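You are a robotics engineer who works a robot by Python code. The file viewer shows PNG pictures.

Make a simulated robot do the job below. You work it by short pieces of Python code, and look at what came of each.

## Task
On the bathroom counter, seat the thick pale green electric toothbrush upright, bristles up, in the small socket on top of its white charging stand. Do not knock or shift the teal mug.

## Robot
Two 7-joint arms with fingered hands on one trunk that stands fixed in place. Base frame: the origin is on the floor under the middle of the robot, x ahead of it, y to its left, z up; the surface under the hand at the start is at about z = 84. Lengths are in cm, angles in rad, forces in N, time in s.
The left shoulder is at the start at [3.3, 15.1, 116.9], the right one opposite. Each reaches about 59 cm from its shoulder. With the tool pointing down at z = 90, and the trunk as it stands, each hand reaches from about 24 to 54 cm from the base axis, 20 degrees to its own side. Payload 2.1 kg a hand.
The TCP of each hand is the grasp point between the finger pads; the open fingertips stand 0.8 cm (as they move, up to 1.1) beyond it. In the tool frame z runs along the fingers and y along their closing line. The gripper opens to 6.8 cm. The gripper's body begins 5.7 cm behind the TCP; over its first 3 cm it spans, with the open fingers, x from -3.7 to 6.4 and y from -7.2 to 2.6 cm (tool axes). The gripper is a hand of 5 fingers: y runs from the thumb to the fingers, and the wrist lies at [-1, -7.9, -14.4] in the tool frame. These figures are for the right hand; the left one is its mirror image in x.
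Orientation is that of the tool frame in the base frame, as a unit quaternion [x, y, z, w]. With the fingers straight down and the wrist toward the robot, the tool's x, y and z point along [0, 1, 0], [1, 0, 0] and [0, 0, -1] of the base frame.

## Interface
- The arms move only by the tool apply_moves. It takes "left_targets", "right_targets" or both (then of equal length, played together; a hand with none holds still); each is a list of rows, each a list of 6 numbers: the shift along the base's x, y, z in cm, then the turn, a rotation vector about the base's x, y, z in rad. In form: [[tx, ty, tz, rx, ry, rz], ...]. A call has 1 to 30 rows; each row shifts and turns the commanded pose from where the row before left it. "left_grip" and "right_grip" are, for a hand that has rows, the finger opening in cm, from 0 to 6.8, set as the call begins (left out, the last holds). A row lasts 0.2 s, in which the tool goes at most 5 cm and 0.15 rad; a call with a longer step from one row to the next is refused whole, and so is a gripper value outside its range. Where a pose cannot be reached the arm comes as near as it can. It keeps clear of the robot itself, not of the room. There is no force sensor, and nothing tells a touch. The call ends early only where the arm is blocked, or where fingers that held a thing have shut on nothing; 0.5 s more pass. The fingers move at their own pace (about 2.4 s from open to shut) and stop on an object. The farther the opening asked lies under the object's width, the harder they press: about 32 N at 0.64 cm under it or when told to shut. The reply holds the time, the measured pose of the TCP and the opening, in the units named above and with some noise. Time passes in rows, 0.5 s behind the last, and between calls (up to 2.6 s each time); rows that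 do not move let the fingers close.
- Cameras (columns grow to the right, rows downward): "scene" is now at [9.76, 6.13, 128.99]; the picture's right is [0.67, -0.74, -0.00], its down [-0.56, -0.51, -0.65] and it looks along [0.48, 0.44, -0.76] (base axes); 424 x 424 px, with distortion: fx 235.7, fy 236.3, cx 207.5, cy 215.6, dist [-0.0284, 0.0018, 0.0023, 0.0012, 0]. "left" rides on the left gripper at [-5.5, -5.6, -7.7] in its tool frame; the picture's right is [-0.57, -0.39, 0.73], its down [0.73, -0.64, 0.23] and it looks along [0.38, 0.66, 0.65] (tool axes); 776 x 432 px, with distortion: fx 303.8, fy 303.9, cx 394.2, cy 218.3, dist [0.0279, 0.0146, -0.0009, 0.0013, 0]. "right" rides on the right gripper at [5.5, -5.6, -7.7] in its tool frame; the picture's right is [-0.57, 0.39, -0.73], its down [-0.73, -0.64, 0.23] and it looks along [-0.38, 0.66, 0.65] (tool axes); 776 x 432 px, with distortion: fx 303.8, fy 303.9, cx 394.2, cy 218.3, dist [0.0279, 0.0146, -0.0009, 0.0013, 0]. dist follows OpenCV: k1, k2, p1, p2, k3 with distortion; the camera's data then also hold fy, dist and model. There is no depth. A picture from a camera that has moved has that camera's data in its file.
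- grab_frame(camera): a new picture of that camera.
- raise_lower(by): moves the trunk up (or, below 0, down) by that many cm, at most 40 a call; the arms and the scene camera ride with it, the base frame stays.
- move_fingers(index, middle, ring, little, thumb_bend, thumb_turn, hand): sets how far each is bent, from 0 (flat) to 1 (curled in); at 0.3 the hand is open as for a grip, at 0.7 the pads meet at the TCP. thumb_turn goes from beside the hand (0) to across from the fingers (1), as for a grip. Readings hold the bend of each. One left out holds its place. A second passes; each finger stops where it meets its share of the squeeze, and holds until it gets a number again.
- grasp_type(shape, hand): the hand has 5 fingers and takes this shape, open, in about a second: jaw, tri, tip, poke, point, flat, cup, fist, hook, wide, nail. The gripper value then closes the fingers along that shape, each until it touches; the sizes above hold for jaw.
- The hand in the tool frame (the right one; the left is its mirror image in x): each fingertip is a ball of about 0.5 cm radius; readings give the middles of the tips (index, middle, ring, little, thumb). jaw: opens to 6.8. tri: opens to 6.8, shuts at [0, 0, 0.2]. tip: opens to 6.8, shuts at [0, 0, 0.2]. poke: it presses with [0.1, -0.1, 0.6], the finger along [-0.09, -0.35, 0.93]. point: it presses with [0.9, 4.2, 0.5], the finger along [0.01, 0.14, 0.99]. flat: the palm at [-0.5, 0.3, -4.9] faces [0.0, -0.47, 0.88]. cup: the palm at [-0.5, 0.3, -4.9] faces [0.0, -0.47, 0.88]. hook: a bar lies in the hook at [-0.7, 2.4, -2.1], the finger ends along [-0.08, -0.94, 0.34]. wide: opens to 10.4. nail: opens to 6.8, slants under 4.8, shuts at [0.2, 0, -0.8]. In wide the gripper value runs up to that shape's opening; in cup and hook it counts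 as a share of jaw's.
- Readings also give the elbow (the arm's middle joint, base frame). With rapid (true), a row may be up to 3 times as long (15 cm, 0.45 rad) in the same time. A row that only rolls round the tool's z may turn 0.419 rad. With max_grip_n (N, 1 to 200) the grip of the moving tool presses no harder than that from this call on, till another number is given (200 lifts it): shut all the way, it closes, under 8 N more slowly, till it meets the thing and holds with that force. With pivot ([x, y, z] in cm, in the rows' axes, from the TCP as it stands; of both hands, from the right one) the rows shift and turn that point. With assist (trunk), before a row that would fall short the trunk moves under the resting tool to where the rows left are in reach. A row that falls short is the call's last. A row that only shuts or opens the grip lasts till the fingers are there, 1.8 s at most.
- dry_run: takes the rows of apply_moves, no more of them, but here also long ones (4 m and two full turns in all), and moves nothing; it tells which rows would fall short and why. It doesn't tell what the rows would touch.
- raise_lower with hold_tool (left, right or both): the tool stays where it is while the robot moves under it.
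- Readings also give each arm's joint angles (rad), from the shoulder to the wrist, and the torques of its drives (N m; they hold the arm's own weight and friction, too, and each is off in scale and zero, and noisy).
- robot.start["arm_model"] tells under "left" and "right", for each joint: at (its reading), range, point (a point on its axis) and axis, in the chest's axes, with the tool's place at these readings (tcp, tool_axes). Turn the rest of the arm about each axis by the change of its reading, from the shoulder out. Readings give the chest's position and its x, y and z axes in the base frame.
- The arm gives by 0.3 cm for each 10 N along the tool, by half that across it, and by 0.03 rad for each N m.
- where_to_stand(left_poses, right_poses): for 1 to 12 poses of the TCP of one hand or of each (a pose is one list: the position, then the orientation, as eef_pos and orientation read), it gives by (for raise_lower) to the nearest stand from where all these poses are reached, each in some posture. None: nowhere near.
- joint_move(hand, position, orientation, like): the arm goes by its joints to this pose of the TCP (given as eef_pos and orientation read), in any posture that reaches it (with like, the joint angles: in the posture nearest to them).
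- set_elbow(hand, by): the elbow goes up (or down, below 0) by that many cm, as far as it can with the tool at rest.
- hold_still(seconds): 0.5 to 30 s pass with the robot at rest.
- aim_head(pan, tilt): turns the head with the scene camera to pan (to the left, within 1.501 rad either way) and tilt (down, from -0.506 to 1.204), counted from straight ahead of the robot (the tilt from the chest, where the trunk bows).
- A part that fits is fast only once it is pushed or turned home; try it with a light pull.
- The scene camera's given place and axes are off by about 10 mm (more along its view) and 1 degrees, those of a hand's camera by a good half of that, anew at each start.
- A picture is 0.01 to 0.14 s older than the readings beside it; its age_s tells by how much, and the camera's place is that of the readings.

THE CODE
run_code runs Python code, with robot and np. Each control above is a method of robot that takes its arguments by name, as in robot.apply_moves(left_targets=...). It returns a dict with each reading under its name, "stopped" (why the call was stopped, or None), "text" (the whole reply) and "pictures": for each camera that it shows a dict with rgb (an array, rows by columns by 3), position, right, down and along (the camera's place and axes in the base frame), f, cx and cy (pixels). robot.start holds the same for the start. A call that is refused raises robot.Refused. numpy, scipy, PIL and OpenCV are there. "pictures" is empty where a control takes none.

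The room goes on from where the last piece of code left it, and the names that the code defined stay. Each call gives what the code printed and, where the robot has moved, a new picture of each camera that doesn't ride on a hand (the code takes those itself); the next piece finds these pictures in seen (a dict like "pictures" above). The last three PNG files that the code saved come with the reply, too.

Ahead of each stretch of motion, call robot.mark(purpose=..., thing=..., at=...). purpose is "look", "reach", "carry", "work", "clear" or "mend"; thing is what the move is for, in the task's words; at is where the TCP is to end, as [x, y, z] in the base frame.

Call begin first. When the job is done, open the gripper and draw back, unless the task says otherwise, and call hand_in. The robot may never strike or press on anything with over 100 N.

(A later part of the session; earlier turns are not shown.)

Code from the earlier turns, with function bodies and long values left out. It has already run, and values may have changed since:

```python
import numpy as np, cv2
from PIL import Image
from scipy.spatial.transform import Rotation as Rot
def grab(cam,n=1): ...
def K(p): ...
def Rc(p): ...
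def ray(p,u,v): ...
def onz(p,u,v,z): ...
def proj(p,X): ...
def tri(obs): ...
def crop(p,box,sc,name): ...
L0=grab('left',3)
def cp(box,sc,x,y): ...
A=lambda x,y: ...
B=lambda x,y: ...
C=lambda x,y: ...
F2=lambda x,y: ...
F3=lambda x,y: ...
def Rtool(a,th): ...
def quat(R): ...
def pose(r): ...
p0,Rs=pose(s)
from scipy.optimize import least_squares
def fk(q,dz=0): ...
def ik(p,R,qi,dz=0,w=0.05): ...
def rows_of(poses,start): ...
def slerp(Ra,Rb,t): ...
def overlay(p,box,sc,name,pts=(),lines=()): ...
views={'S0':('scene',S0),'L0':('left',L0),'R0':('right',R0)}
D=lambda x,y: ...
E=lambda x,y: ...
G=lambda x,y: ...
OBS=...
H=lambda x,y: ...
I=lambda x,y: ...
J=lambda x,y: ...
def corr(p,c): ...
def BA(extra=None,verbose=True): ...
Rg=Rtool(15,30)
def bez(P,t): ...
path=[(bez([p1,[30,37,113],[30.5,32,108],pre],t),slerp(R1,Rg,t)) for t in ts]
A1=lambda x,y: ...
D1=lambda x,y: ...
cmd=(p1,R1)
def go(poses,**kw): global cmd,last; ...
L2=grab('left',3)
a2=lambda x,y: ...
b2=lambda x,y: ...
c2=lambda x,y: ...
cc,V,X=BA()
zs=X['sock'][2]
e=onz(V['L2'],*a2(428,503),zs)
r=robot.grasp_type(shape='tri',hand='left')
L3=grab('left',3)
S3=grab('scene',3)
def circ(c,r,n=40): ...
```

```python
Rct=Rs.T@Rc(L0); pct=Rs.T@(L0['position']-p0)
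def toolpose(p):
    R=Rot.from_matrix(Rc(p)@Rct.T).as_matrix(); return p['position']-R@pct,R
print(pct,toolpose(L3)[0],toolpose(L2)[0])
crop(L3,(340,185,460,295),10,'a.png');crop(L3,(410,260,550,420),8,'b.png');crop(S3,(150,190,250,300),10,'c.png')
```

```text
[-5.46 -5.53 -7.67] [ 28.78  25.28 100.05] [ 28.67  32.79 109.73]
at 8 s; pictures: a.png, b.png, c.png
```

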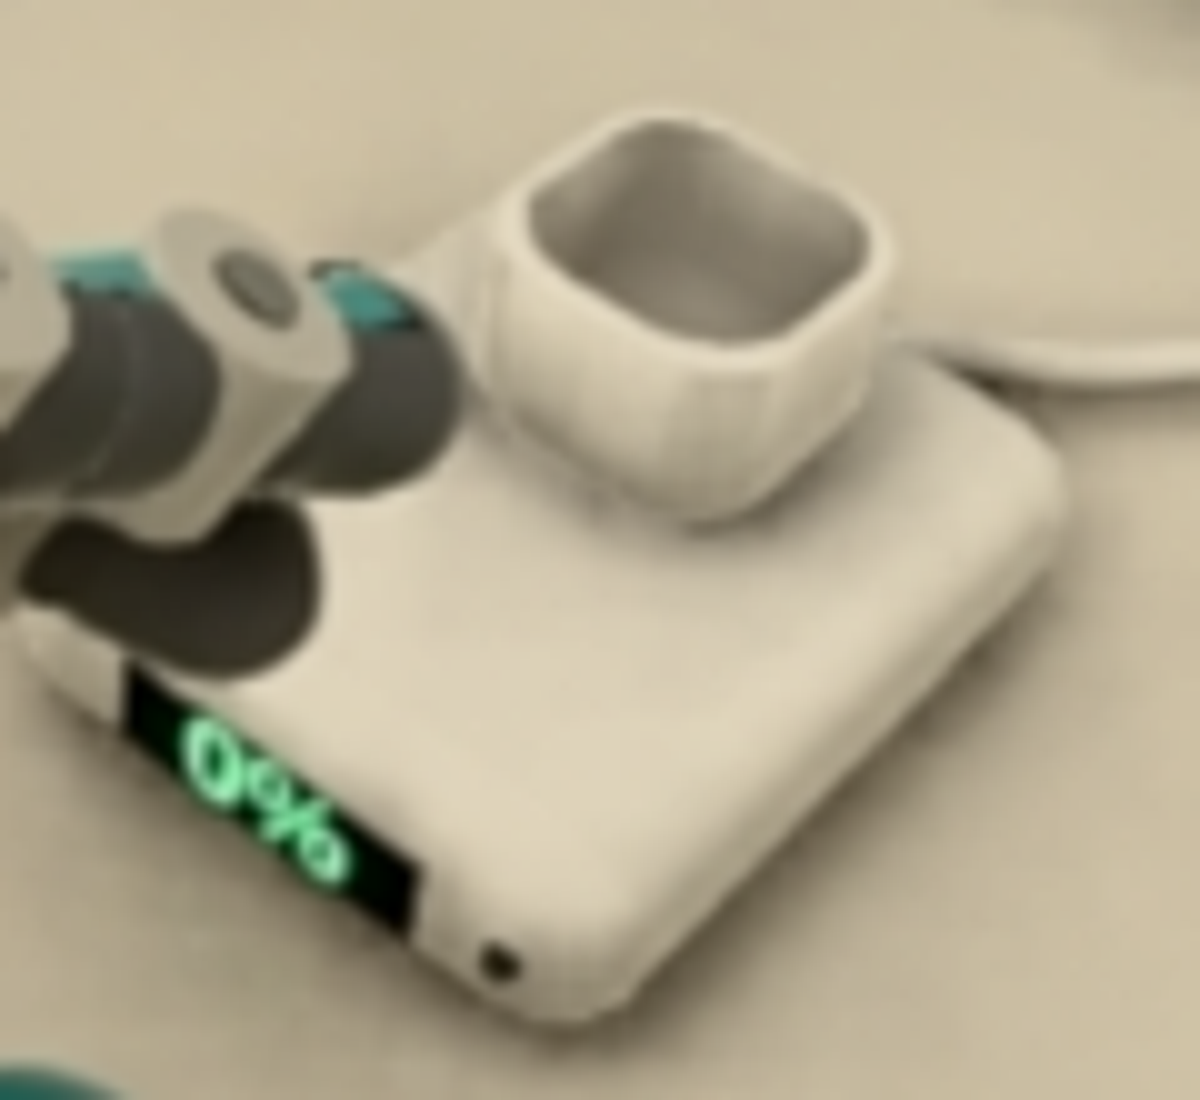

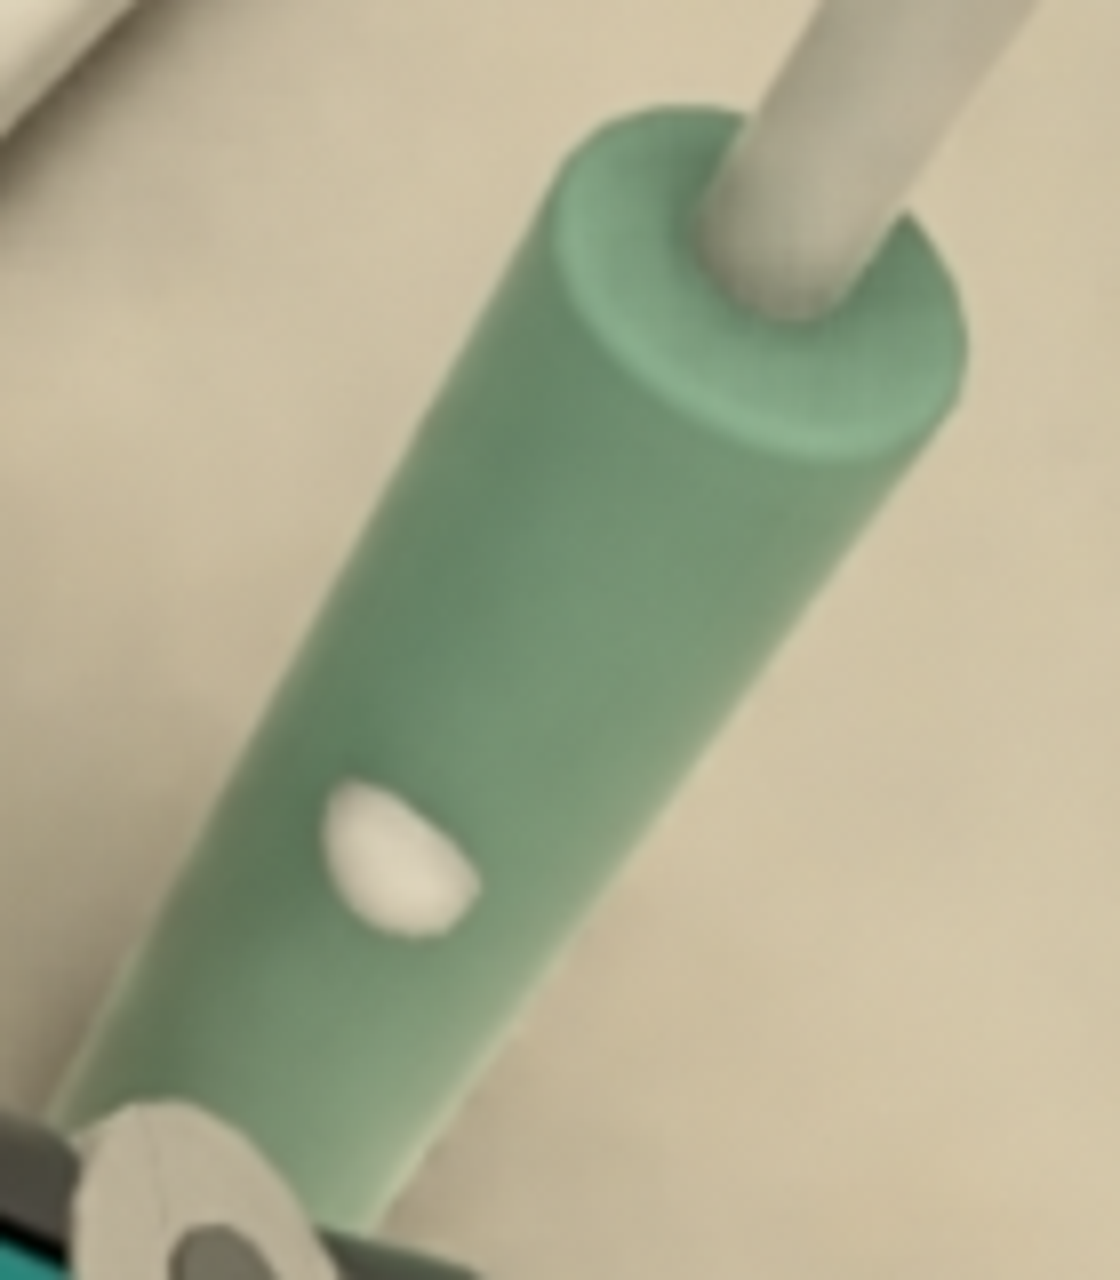

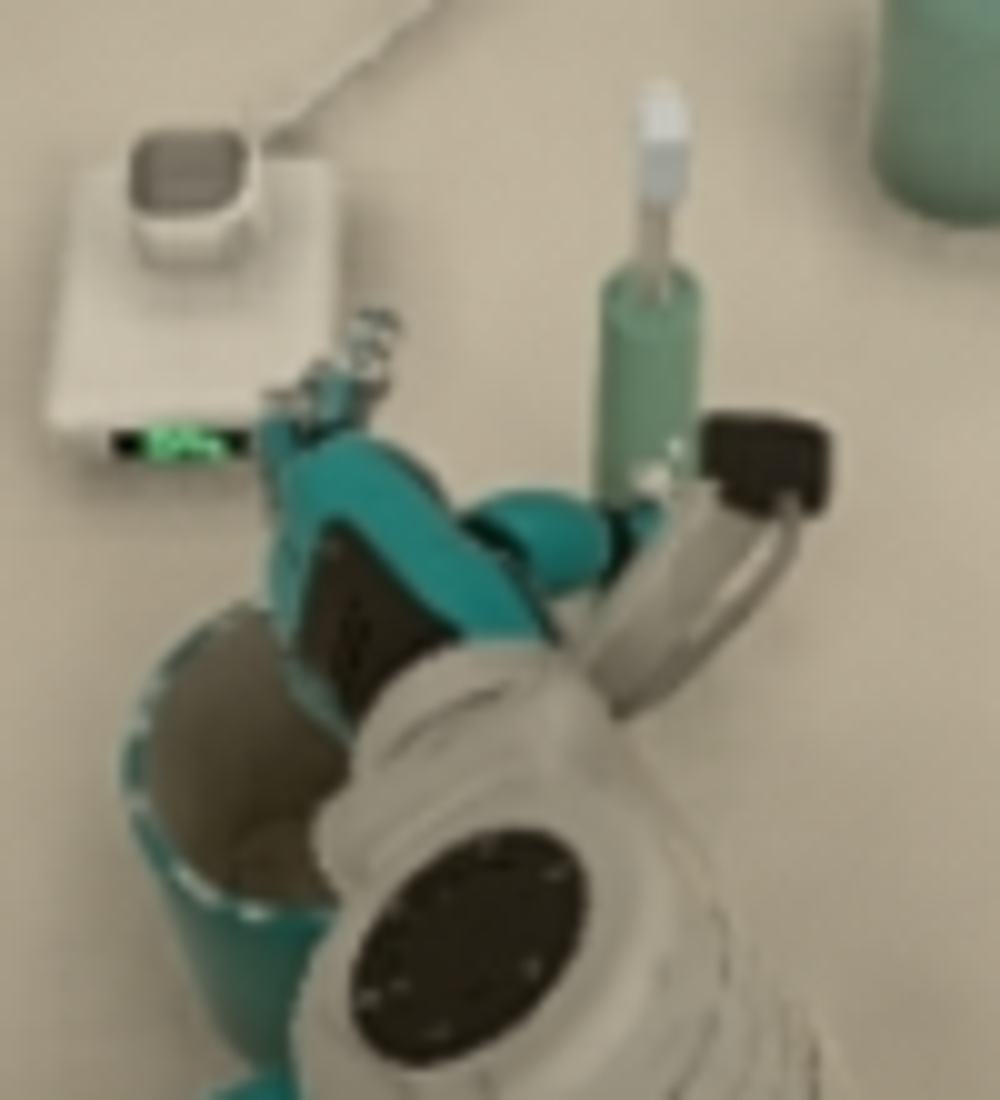

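```python
views['L3']=('left',L3)
a3=lambda x,y:cp((340,185),10,x,y);b3=lambda x,y:cp((410,260),8,x,y)
for k,uv in {'sock':a3(696,233),'led':a3(499,962),'dispR':a3(416,900),'dispL':a3(125,693),'htop':b3(763,275),'btn':b3(398,862),'screw':F2(1157,183)}.items(): OBS[k]['L3']=uv
OBS['htop']['L2']=b2(477,908)
cc,V,X=BA()
for v,uvs in {'L3':[b3(*a) for a in [(552,225),(968,345),(820,463),(690,104),(905,212),(650,390)]]}.items():
    print([np.linalg.norm(onz(V[v],*uv,X['htop'][2])-X['htop']).round(2) for uv in uvs])
overlay(V['L3'],(410,150,620,432),5,'a.png',[X[k] for k in ['btn','htop','hbot']],[circ(X['htop']-[0,0,k],1.07) for k in (0,5,10)]+[circ(X['htop']+[0,0,k],.4) for k in (0,6)])
```

```text
scene [-0.12 -0.66  0.12] [-0.51 -0.19 -0.72]
left [ 0.16 -0.81  0.72] [ 0.02  0.03 -0.81]
right [-0.2  -0.52 -0.52] [-0.64  0.13 -0.33]
btn [32.8  25.79 94.03] sd [0.1  0.09 0.22] {'S0': (0.1, -0.1), 'L0': (-0.1, -0.0), 'S1': (-0.1, 0.2), 'L3': (-0.0, 0.0)}
htop [33.61 26.62 98.9 ] sd [0.05 0.07 0.12] {'S0': (0.1, -0.1), 'L0': (0.6, 0.1), 'S1': (-0.2, 0.4), 'L2': (0.3, -0.7), 'L3': (-0.4, -0.2)}
sock [34.34 44.13 89.07] sd [0.1  0.18 0.23] {'S0': (-0.0, 0.1), 'L0': (0.2, -0.1), 'S1': (-0.0, 0.2), 'L2': (-0.1, -0.2), 'L3': (0.1, -0.2)}
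led [31.85 37.48 85.45] sd [0.08 0.13 0.23] {'S0': (-0.1, -0.2), 'L0': (0.3, 0.1), 'S1': (-0.2, 0.1), 'L2': (0.4, -0.4), 'L3': (-0.3, 0.1)}
dispL [28.43 41.08 85.26] sd [0.09 0.2  0.28] {'S0': (0.2, -0.2), 'L0': (-0.1, 0.4), 'S1': (0.2, -0.0), 'L3': (-0.2, 0.2)}
dispR [31.13 38.21 85.43] sd [0.07 0.13 0.23] {'S0': (0.0, -0.4), 'L0': (0.2, -0.1), 'S1': (-0.2, -0.1), 'L2': (0.0, -0.2), 'L3': (-0.3, 0.4)}
brist_tl [ 32.58  26.13 104.87] sd [0.16 0.08 0.18] {'S0': (0.1, -0.1), 'L0': (0.1, 0.1)}
brist_tr [ 33.12  25.51 104.93] sd [0.17 0.08 0.18] {'S0': (0.2, -0.3), 'L0': (0.3, 0.2)}
hbot [33.59 26.62 83.86] sd [0.12 0.1  0.29] {'S0': (-0.1, 0.2), 'L0': (-0.4, -0.5), 'S1': (-0.2, 0.2)}
pump [53.69 31.13 98.76] sd [0.33 0.11 0.26] {'S0': (0.2, -0.2), 'L0': (-0.1, -1.0), 'S1': (-0.1, 0.4), 'L2': (-0.5, 0.4)}
thin [17.15 23.64 84.32] sd [0.07 0.1  0.34] {'S0': (0.8, -0.3), 'L0': (0.1, 0.6)}
oSUN [55.24 19.44 86.09] sd [0.28 0.1  0.33] {'S0': (0.4, 0.0), 'L0': (0.1, 0.1), 'R0': (-0.1, -0.3), 'S1': (-0.1, 0.2)}
oWED [63.03 11.79 85.97] sd [0.37 0.11 0.37] {'S0': (0.1, -0.1), 'L0': (-0.2, 0.1), 'R0': (-0.1, 0.5), 'S1': (-0.1, -0.2)}
bSUN [61.03 25.09 85.94] sd [0.28 0.09 0.28] {'S0': (0.1, 0.4), 'L0': (0.2, 0.3), 'R0': (-0.2, -0.3), 'S1': (0.1, 0.4), 'L2': (0.0, -0.7)}
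bWED [68.86 17.52 85.86] sd [0.46 0.12 0.41] {'S0': (0.1, -0.0), 'L0': (-0.2, 0.1), 'R0': (-0.3, -0.1), 'S1': (0.2, 0.1)}
bFRI [74.15 12.38 85.77] sd [0.54 0.13 0.43] {'S0': (0.0, 0.2), 'L0': (-0.2, -0.1), 'R0': (-0.2, -0.2), 'S1': (0.1, 0.0)}
oSAT [71.05  4.02 85.67] sd [1.09 0.16 0.9 ] {'S0': (0.0, -0.0), 'R0': (0.6, 0.3), 'S1': (-0.4, -0.1)}
tube [35.79  5.07 83.8 ] sd [0.14 0.1  0.27] {'S0': (0.3, -0.0), 'L0': (0.1, 0.1), 'R0': (0.1, 0.2), 'S1': (-0.3, -0.2)}
tube2 [33.13  1.6  83.71] sd [0.17 0.11 0.39] {'S0': (0.1, -0.0), 'R0': (-0.1, -0.1), 'S1': (-0.0, 0.1)}
pure [ 50.73 -10.23  86.36] sd [0.39 0.24 0.5 ] {'S0': (-0.1, -0.1), 'R0': (0.6, 0.2), 'S1': (-0.2, 0.1)}
corner [90.57 13.01 83.15] sd [0.86 0.17 0.56] {'S0': (-0.2, -0.2), 'L0': (0.1, 0.0), 'R0': (0.3, 0.6), 'S1': (-0.1, -0.2)}
mugmark [25.55 29.31 92.11] sd [0.11 0.12 0.3 ] {'S0': (-0.1, -0.1), 'L0': (0.2, 0.5), 'S1': (0.6, -0.2)}
screw [ 51.28  49.88 100.44] sd [0.27 0.28 0.17] {'S1': (-0.1, 0.4), 'L2': (-0.2, -0.4), 'S0': (-0.0, -0.1), 'L3': (0.0, 0.1)}
[('L0', [0.2, -0.1]), ('L0', [-0.2, 0.5]), ('L0', [-0.8, 2.0]), ('L0', [0.0, 0.2]), ('S0', [-0.6, -0.1]), ('S0', [-0.0, -0.1]), ('S0', [-0.8, -0.1]), ('S0', [-0.5, 0.3]), ('S0', [-0.6, -0.1]), ('R0', [-0.2, -0.7]), ('R0', [-0.2, -0.4]), ('R0', [0.1, 0.8]), ('R0', [-0.9, -1.5]), ('S1', [-0.6, 0.9]), ('S1', [-0.1, 0.2])]
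[np.float64(1.08), np.float64(1.05), np.float64(1.08), np.float64(1.09), np.float64(1.05), np.float64(1.08)]
at 8 s; pictures: a.png
```

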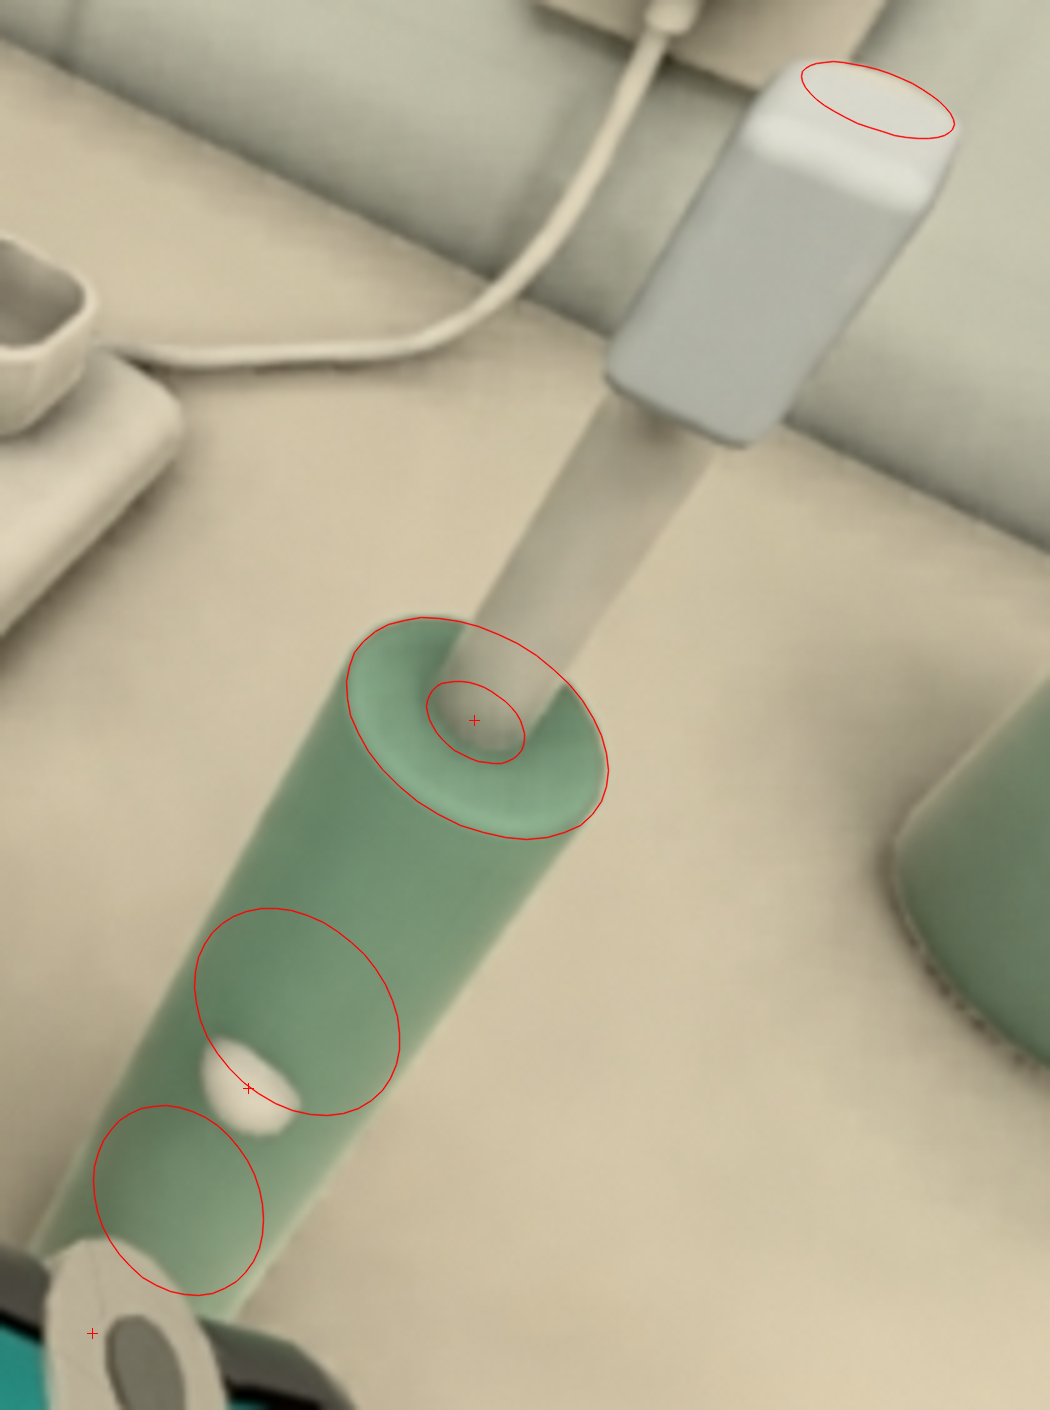

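```python
g=np.array([33.62,26.6,96.8])
robot.mark(purpose='reach',thing='pale green electric toothbrush',at=g.tolist())
gc=g+[.08,.12,-.1]; pa=cmd[0]
r4=go([(bez([pa,pa+[1.3,.3,-2.2],gc],t),Rg) for t in (.2,.42,.64,.82,.94,1)],left_grip=4.2)
L4=grab('left',3); print(toolpose(L4)[0])
overlay(corr(L4,cc['left']),(0,0,776,432),2,'a.png',[X[k] for k in ['btn','htop','hbot','sock','led']]+[toolpose(L4)[0]],[circ(X['htop'],1.07),circ(X['hbot'],1.3)])
```

```text
stopped None t 10.0 pos [33.67 26.69 96.79] err [-0.03 -0.03  0.09] [ 0.21 -0.14 -0.16]
left_gripper_width 4.26
left_bend [0.45, 0.46, 0.95, 0.96, 0.45, 0.99]
left_fingertips [[-0.61, 2.59, 0.29], [0.62, 2.49, 0.24], [1.71, -0.5, -3.6], [2.37, -0.64, -4.16], [-0.01, -2.58, 0.3]]
left_joint angles [-0.08, 0.215, -0.161, 1.836, -0.909, -1.265, 2.543]
left_joint torques [2.66, 1.45, 0.7, 1.48, -0.12, -0.04, -0.02]
left_elbow [2.77, 19.47, 103.42]
chest position [1.23, 0.17, 124.92]
[33.57 26.55 96.95]
at 10 s; pictures: scene, a.png
```

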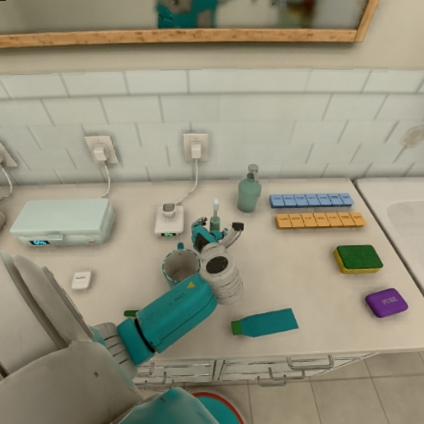

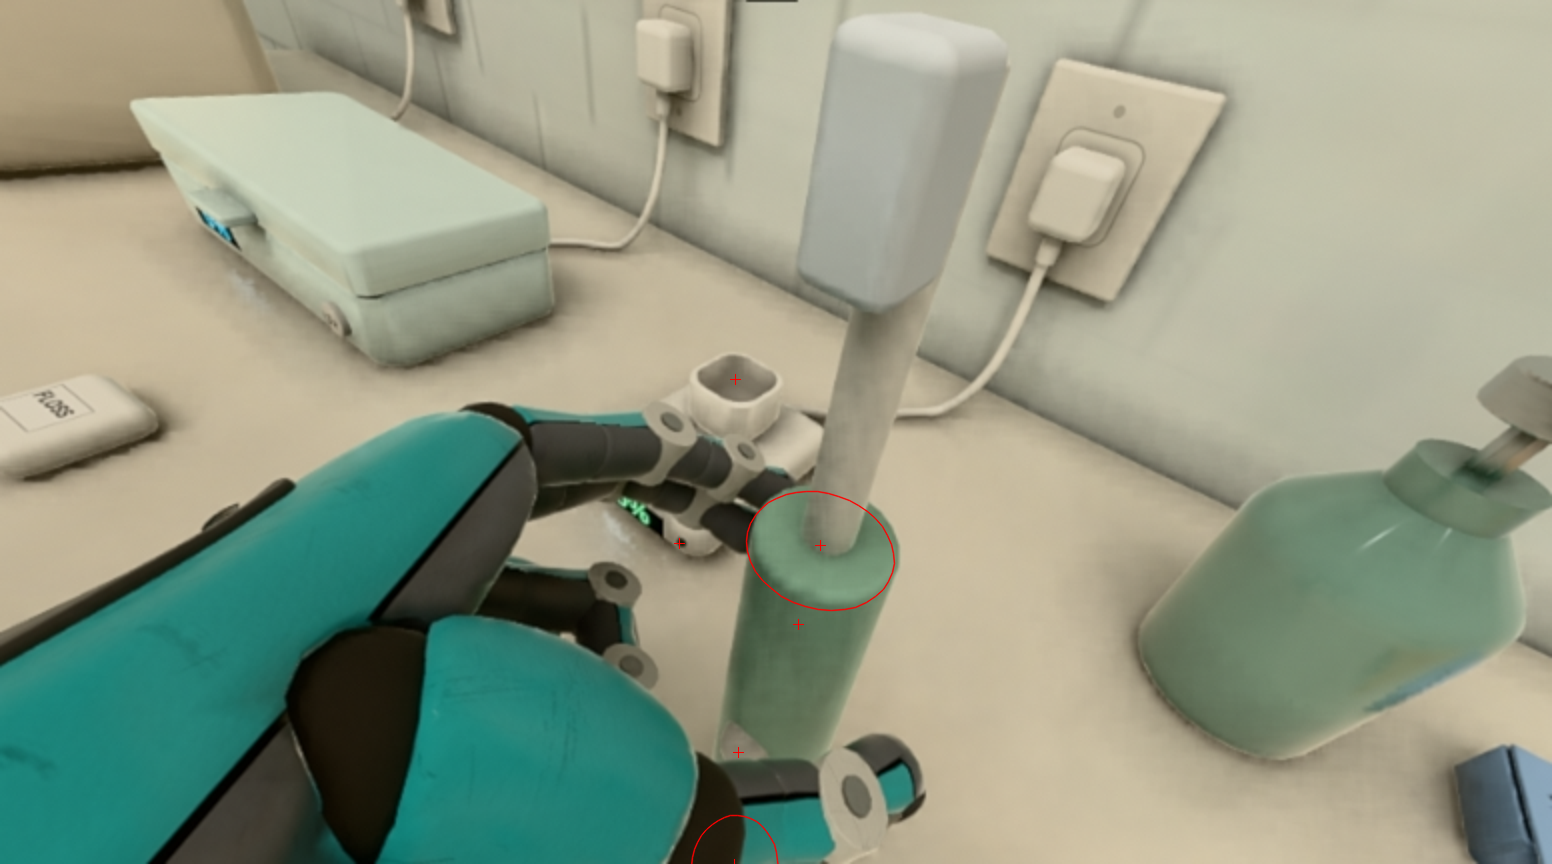

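```python
S4=grab('scene',3)
r5=go([cmd],left_grip=0,max_grip_n=14)
L5=grab('left',3); print(toolpose(L5)[0])
overlay(corr(L5,cc['left']),(0,0,776,432),2,'a.png',[X[k] for k in ['btn','htop','hbot','sock','led']]+[toolpose(L5)[0]],[circ(X['htop'],1.07),circ(X['hbot'],1.3)])
```

```text
stopped None t 11.9 pos [33.65 26.7  96.82] err [-0.05 -0.02  0.12] [ 0.21 -0.14 -0.16]
left_gripper_width 1.37
left_bend [0.63, 0.61, 0.98, 0.99, 0.6, 1.0]
left_fingertips [[-0.53, 1.1, 0.25], [0.6, 1.22, 0.32], [1.73, -0.49, -3.85], [2.39, -0.51, -4.41], [-0.04, -1.5, 0.21]]
left_joint angles [-0.082, 0.215, -0.161, 1.838, -0.909, -1.265, 2.541]
left_joint torques [2.19, 1.22, 0.31, 1.23, -0.06, -0.02, -0.01]
left_elbow [2.77, 19.47, 103.42]
chest position [1.21, 0.17, 124.92]
[33.54 26.56 96.98]
at 12 s; pictures: scene, a.png
```

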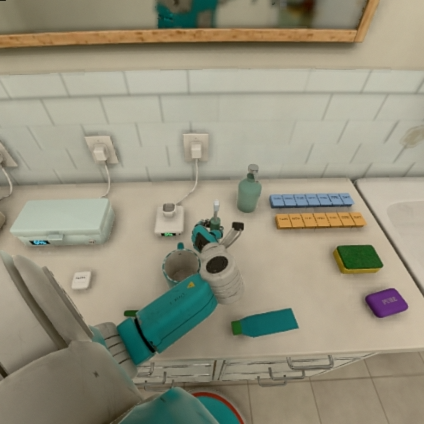

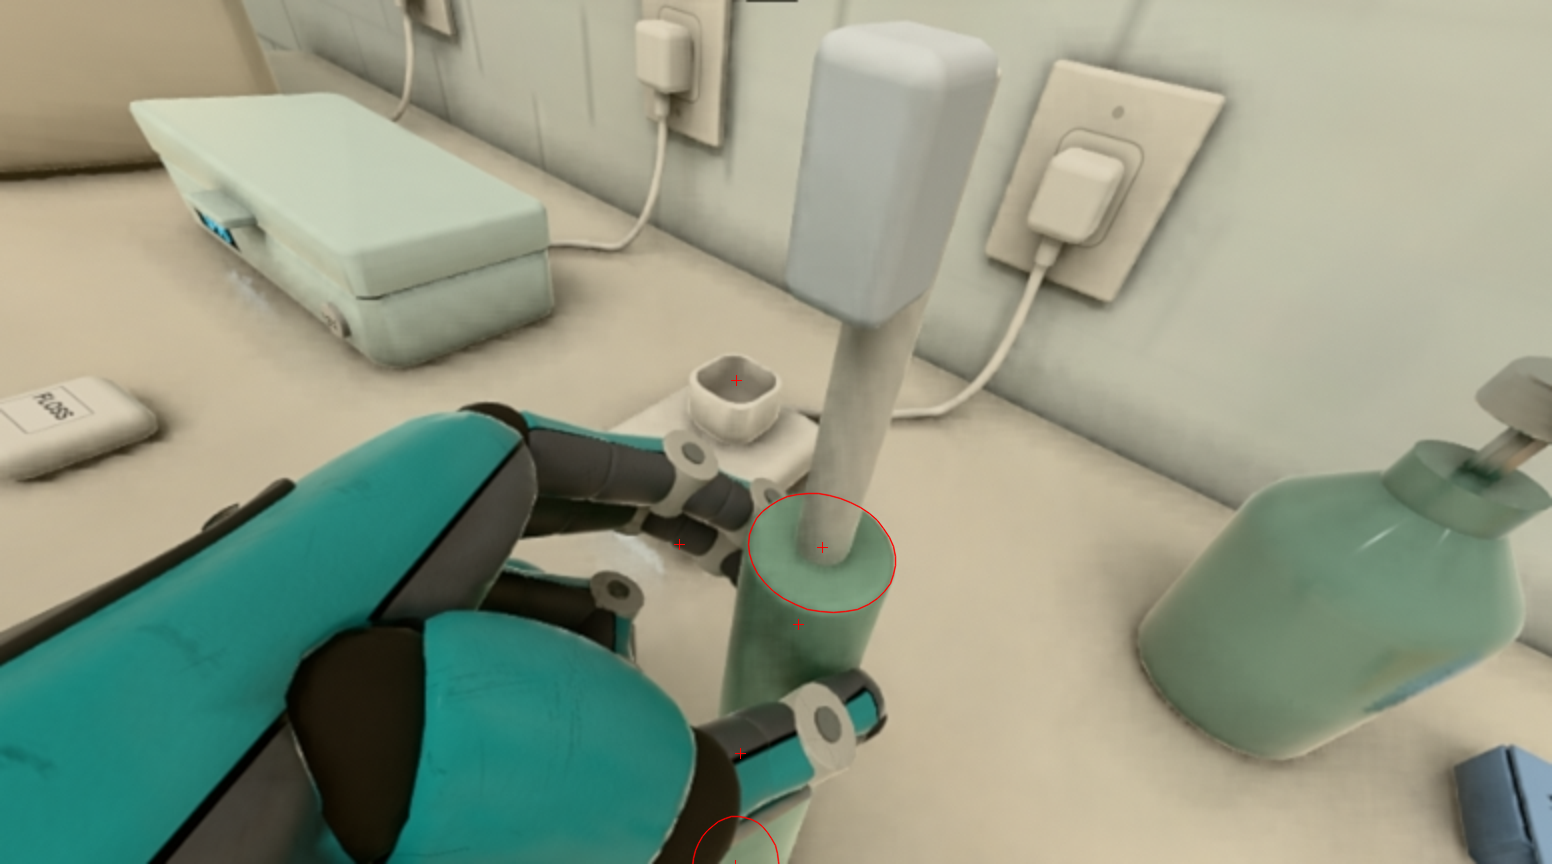

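```python
so=np.array([34.34,44.13,99.9])
robot.mark(purpose='carry',thing='pale green electric toothbrush',at=so.tolist())
pa=cmd[0]
r6=go([(pa+[0,y,z],Rg) for y,z in ((0,.6),(0,1.8),(.1,3.3),(.5,4.8))])
L6=grab('left',3);S6=grab('scene',3); print(toolpose(L6)[0])
def moved(Lref,Lnew,P):
    a,Ra=toolpose(Lref);b,Rb=toolpose(Lnew); return (np.atleast_2d(P)-a)@Ra@Rb.T+b
overlay(corr(L6,cc['left']),(0,0,776,432),2,'a.png',[X[k] for k in ['sock','led']],[moved(L5,L6,circ(X['htop'],1.07)),moved(L5,L6,circ(X['hbot'],1.3))])
```

```text
stopped None t 13.1 pos [ 33.62  27.19 101.42] err [-0.08 -0.03 -0.08] [ 0.11 -0.15 -0.22]
left_gripper_width 1.32
left_bend [0.64, 0.62, 1.0, 1.0, 0.6, 1.0]
left_fingertips [[-0.72, 0.98, 0.18], [0.78, 1.19, 0.26], [1.65, -0.36, -4.28], [2.41, -0.37, -4.6], [-0.04, -1.5, 0.21]]
left_joint angles [-0.063, 0.225, -0.112, 2.046, -0.826, -1.379, 2.335]
left_joint torques [3.07, 1.71, 0.77, 1.32, -0.31, 0.23, 0.1]
left_elbow [3.23, 19.38, 103.69]
chest position [1.25, 0.19, 124.92]
[ 33.56  27.03 101.48]
at 13 s; pictures: scene, a.png
```

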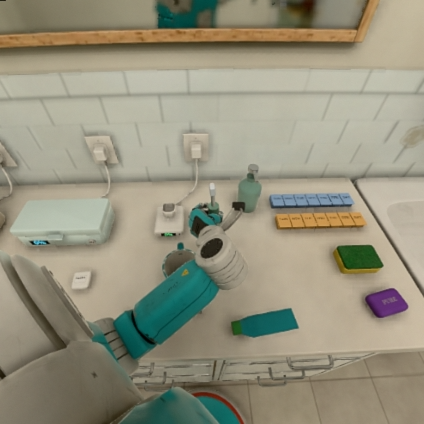

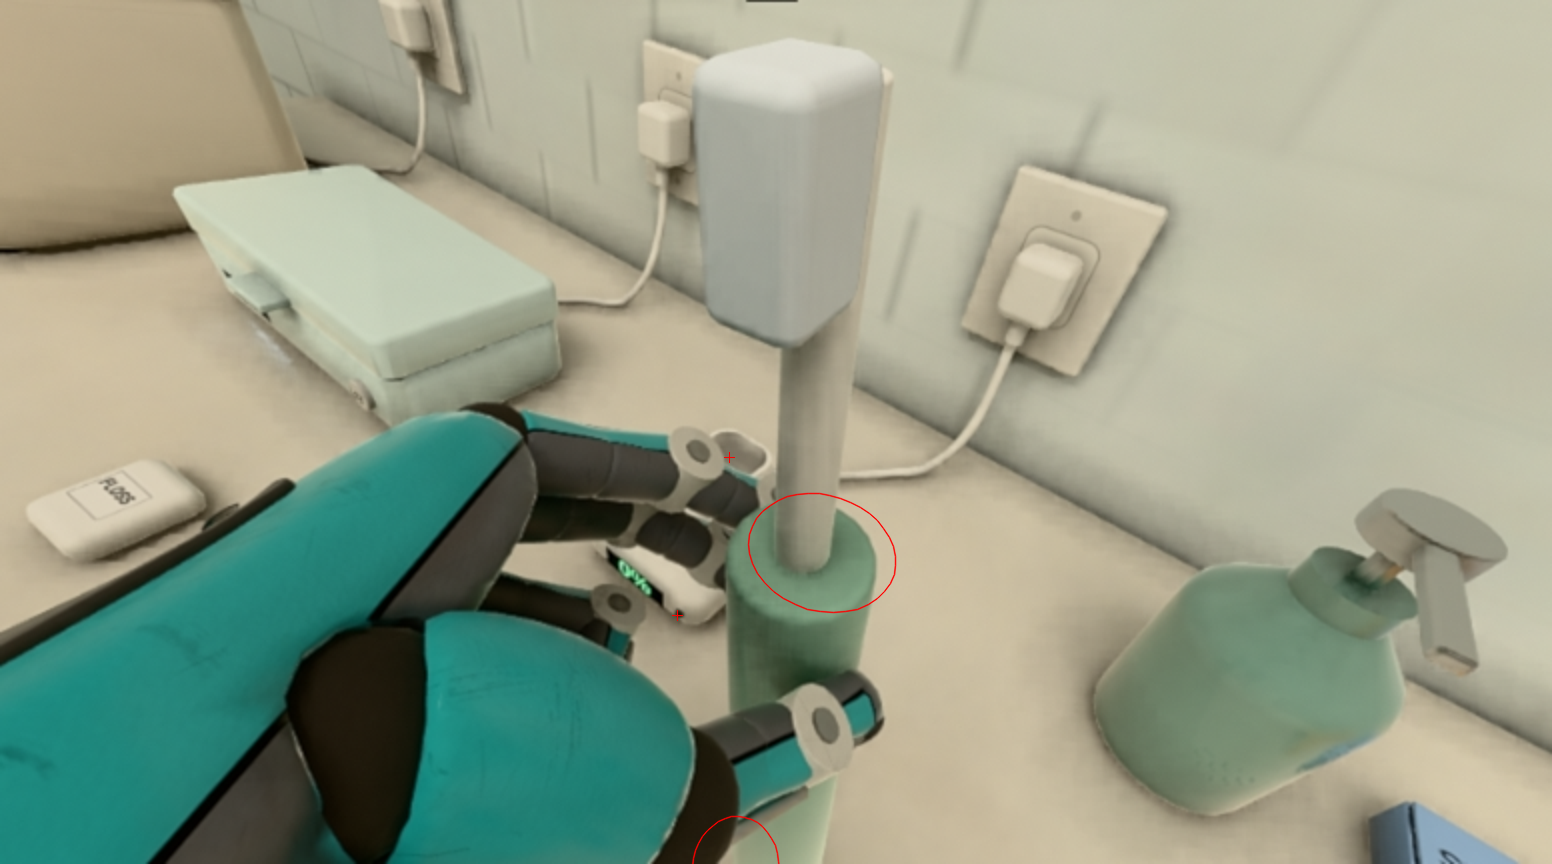

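```python
from scipy.spatial import ConvexHull
from scipy.ndimage import map_coordinates, gaussian_filter
from matplotlib.path import Path as MP
```

```text
Traceback (most recent call last):
  File "code22", line 4, in <module>
    from matplotlib.path import Path as MP
ModuleNotFoundError: No module named 'matplotlib'
at 13 s; pictures: none, as the robot has not moved
```

```python
from scipy.spatial import ConvexHull
from scipy.ndimage import map_coordinates, gaussian_filter
i_=np.arange(80)+.5; ph=np.arccos(1-2*i_/80); th_=np.pi*(1+5**.5)*i_; SP=np.c_[np.cos(th_)*np.sin(ph),np.sin(th_)*np.sin(ph),np.cos(ph)]
# brush frame: origin handle top centre, z up, x toward the bristles
m0=dict(rt=1.07,rm=1.24,rb=1.3,rn0=.38,rn1=.38,zn=6.1,bx0=.1,bx1=1.2,bw=.47,bz0=3.9,bz1=6.1,br=.15)
def parts(m):
    Hh=np.vstack([circ([0,0,0],m['rt'],60),circ([0,0,-5],m['rm'],60),circ([0,0,-11],m['rb'],60),circ([0,0,-15.05],m['rb']-.03,60)])
    N=np.vstack([circ([0,0,0],m['rn0']),circ([0,0,m['zn']],m['rn1'])])
    r=m['br'];Bx=np.vstack([np.array([x,y,z])+r*SP for x in (m['bx0']+r,m['bx1']-r) for y in (r-m['bw'],m['bw']-r) for z in (m['bz0']+r,m['bz1']-r)])
    return [Hh,N,Bx]
def hulls(p,m,t,R):
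    out=[]
    for Pp in parts(m):
        Xc=(Pp@R.T+t-p['position'])@Rc(p); q=Xc[:,:2]/Xc[:,2:]; out.append(ConvexHull(q))
    return out
def topix(p,q): return cv2.projectPoints(np.c_[q,np.ones(len(q))],np.zeros(3),np.zeros(3),K(p),np.array(p['dist']))[0][:,0]
def sdist(Hu,q): return (q@Hu.equations[:,:2].T+Hu.equations[:,2]).max(1)
def edges(p,m,t,R,rad,masks):
    img=gaussian_filter(p['rgb'].astype(float),(.6,.6,0)); Hs=hulls(p,m,t,R); f=p['f']; out=[]
    for i,Hu in enumerate(Hs):
        v=Hu.points[Hu.vertices]; v=np.vstack([v,v[:1]]); L=np.r_[0,np.cumsum(np.linalg.norm(np.diff(v,axis=0),axis=1))]; ss=np.arange(0,L[-1],2.5/f)
        q=np.c_[np.interp(ss,L,v[:,0]),np.interp(ss,L,v[:,1])]; n=Hu.equations[(q@Hu.equations[:,:2].T+Hu.equations[:,2]).argmax(1),:2]
        ok=np.ones(len(q),bool)
        for j in range(i+1,3): ok&=sdist(Hs[j],q)*f>3
        if i==1:
            Xc=(t-p['position'])@Rc(p); ok&=np.linalg.norm(q-Xc[:2]/Xc[2],axis=1)>0.65/Xc[2]
        px=topix(p,q); ok&=(px[:,0]>3)&(px[:,0]<img.shape[1]-4)&(px[:,1]>3)&(px[:,1]<img.shape[0]-3)
        for x0,y0,x1,y1 in masks: ok&=~((px[:,0]>x0)&(px[:,0]<x1)&(px[:,1]>y0)&(px[:,1]<y1))
        E_=[];o=np.arange(-rad,rad+.01,.1)
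        for qq,nn in zip(q[ok],n[ok]):
            l=qq+o[:,None]*nn/f; pl=topix(p,l); c=np.stack([map_coordinates(img[...,k],[pl[:,1],pl[:,0]],order=1,mode='nearest') for k in range(3)],1)
            gr=gaussian_filter(np.linalg.norm(np.gradient(c,axis=0),axis=1),4,mode='nearest')*10; k=gr.argmax()
            if gr[k]>4 and 2<k<len(o)-3: E_.append(l[k])
        out.append(np.array(E_).reshape(-1,2))
    return out
def eres(p,m,t,R,Es): return np.concatenate([sdist(Hu,E_)*p['f'] for Hu,E_ in zip(hulls(p,m,t,R),Es) if len(E_)])
def show(p,m,t,R,box,sc,name,Es=None,lines=()):
    overlay(p,box,sc,name,(),lines); im=np.array(Image.open(name))
    for Hu in hulls(p,m,t,R): cv2.polylines(im,[((topix(p,Hu.points[Hu.vertices])+.5-box[:2])*sc).round().astype(np.int32)],True,(255,0,0),1,cv2.LINE_AA)
    for E_ in Es or []:
        if len(E_):
            for u,v in (topix(p,E_)+.5-box[:2])*sc: cv2.circle(im,(int(u),int(v)),2,(0,0,255),-1)
    Image.fromarray(im).save(name)
Rz=lambda a:Rot.from_rotvec([0,0,a]).as_matrix()
VV=[(corr(L0,cc['left']),[]),(corr(L2,cc['left']),[]),(corr(L3,cc['left']),[(360,395,490,440)]),(corr(L4,cc['left']),[(300,365,470,440),(350,230,404,282)])]
keys=list(m0); x=np.r_[X['htop'],np.radians(224),[m0[k] for k in keys],np.zeros(12)]; x0=x.copy()
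def un(x): return x[:3],Rz(x[3]),dict(zip(keys,x[4:4+len(keys)])),x[-12:].reshape(4,3)
for rad in (7,4,2.5):
    t,R,m,dt=un(x); Es=[edges(p,m,t+d,R,min(rad,3 if i==0 else 9),mk) for i,((p,mk),d) in enumerate(zip(VV,dt))]
    def f(x):
        t,R,m,dt=un(x); return np.concatenate([eres(p,m,t+d,R,E_) for (p,_),E_,d in zip(VV,Es,dt)]+[dt.ravel()/.03,(x-x0)[4:-12]/.3])
    r=least_squares(f,x,loss='soft_l1',f_scale=.5,diff_step=None,max_nfev=25); x=r.x; print(rad,np.median(abs(r.fun)))
tb,Rb,m,dt=un(x);print(tb,np.degrees(x[3]),{k:round(float(v),2) for k,v in m.items()},dt)
show(VV[3][0],m,tb+dt[3],Rb,(330,0,530,432),3,'a.png',Es[3]);show(VV[1][0],m,tb+dt[1],Rb,(610,302,730,432),6,'b.png',Es[1]);show(VV[0][0],m,tb+dt[0],Rb,(445,120,585,230),7,'c.png',Es[0])
```

```text
7 0.2670178036794618
4 0.24644198000225592
2.5 0.22134325128173396
[33.67 26.68 98.87] 225.15438357427286 {'rt': 1.08, 'rm': 1.14, 'rb': 1.17, 'rn0': 0.39, 'rn1': 0.38, 'zn': 6.0, 'bx0': 0.09, 'bx1': 1.25, 'bw': 0.46, 'bz0': 4.12, 'bz1': 6.11, 'br': 0.07} [[ 0.01  0.01  0.03]
 [-0.01 -0.   -0.11]
 [-0.06 -0.02  0.01]
 [ 0.03  0.   -0.01]]
at 13 s; pictures: a.png, b.png, c.png
```

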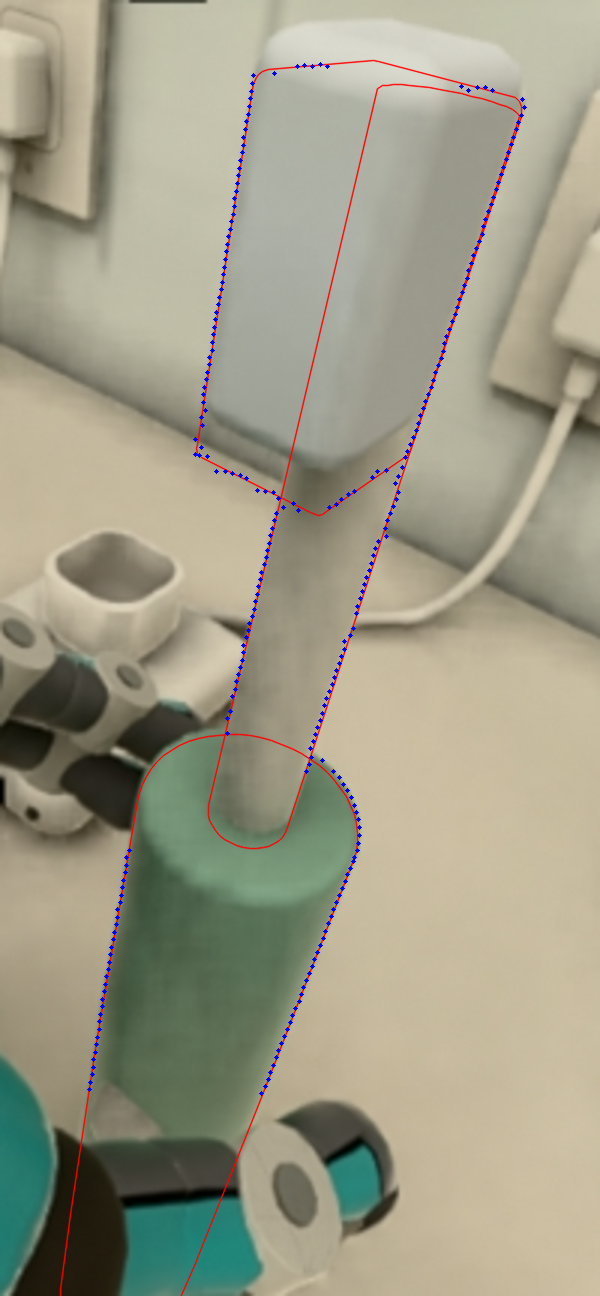

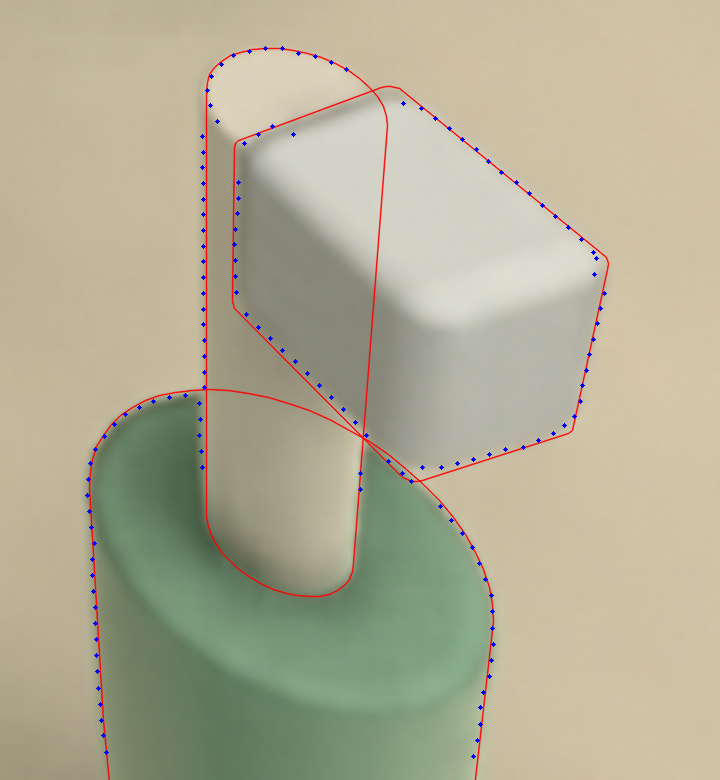

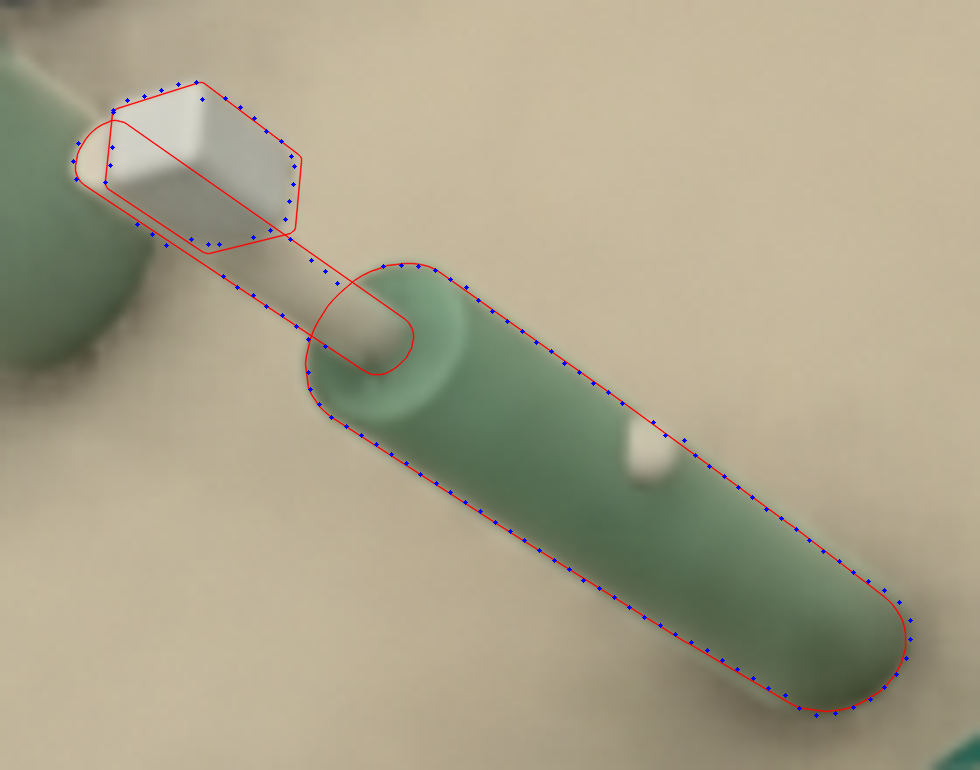

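```python
m1=dict(m); m1.update(bz0=4.35,bz1=6.37,zn=6.25,br=.15)
x=np.r_[tb,x[3],[m1[k] for k in keys],np.zeros(12)]; x[-7]=-.3; x0=x.copy()
for rad in (7,4,2.5):
    t,R,m,dt=un(x); Es=[edges(p,m,t+d,R,min(rad,3 if i==0 else 9),mk) for i,((p,mk),d) in enumerate(zip(VV,dt))]
    def f(x):
        t,R,m,dt=un(x); return np.concatenate([eres(p,m,t+d,R,E_) for (p,_),E_,d in zip(VV,Es,dt)]+[dt.ravel()/.1,(x-x0)[4:-12]/.3])
    r=least_squares(f,x,loss='soft_l1',f_scale=.5,max_nfev=25); x=r.x; print(rad,np.median(abs(r.fun)))
tb,Rb,m,dt=un(x);print(tb,np.degrees(x[3]),{k:round(float(v),2) for k,v in m.items()},dt)
t4=tb+dt[3]
show(VV[3][0],m,t4,Rb,(330,0,530,432),3,'a.png',Es[3])
def fitpose(p,t,R,masks,rads=(10,6,3,2.5)):
    for rad in rads:
        Es=edges(p,m,t,R,rad,masks)
        r=least_squares(lambda x:np.r_[eres(p,m,t+x[:3],Rot.from_rotvec(x[3:]).as_matrix()@R,Es),x*[1,1,1,5,5,5]],np.zeros(6),loss='cauchy',f_scale=max(.5,rad/4),max_nfev=30)
        t=t+r.x[:3];R=Rot.from_rotvec(r.x[3:]).as_matrix()@R
    print('top',t,'lean deg',np.degrees(R[:2,2]),'yaw',np.degrees(np.arctan2(R[1,0],R[0,0])).round(1),'bottom',t-15.05*R[:,2],'res',np.median(abs(r.fun)).round(2))
    return t,R,Es
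fitpose(VV[3][0],t4,Rb,VV[3][1],(3,2.5))
MK=[(300,328,470,402),(300,340,395,440),(340,215,394,305)]
t5,R5,_=fitpose(corr(L5,cc['left']),t4+[-.1,-.05,0],Rb,MK)
V6=corr(L6,cc['left'])
t6,R6,E6=fitpose(V6,moved(L5,L6,t5)[0]+[-.33,-.03,0],Rot.from_rotvec([0,-.1,0]).as_matrix()@R5,MK,(14,10,6,3,2.5))
show(V6,m,t6,R6,(330,0,530,432),3,'b.png',E6)
show(corr(S6,cc['scene']),m,t6,R6,(170,165,260,265),10,'c.png')
```

```text
7 0.2037343895600792
4 0.17741016239656934
2.5 0.17780096825202069
[33.63 26.67 98.89] 224.88477628824845 {'rt': 1.08, 'rm': 1.14, 'rb': 1.16, 'rn0': 0.39, 'rn1': 0.38, 'zn': 6.07, 'bx0': 0.07, 'bx1': 1.3, 'bw': 0.5, 'bz0': 4.3, 'bz1': 6.22, 'br': 0.23} [[-0.    0.01  0.03]
 [-0.05  0.   -0.07]
 [-0.   -0.01 -0.03]
 [ 0.07 -0.    0.07]]
top [33.7  26.67 98.96] lean deg [-0.04 -0.07] yaw -134.9 bottom [33.71 26.69 83.91] res 0.16
top [33.56 26.54 98.96] lean deg [-0.44 -0.57] yaw -133.9 bottom [33.68 26.69 83.91] res 0.15
top [ 33.31  26.93 103.37] lean deg [-5.79 -1.11] yaw -128.9 bottom [34.83 27.22 88.4 ] res 0.39
at 13 s; pictures: a.png, b.png, c.png
```

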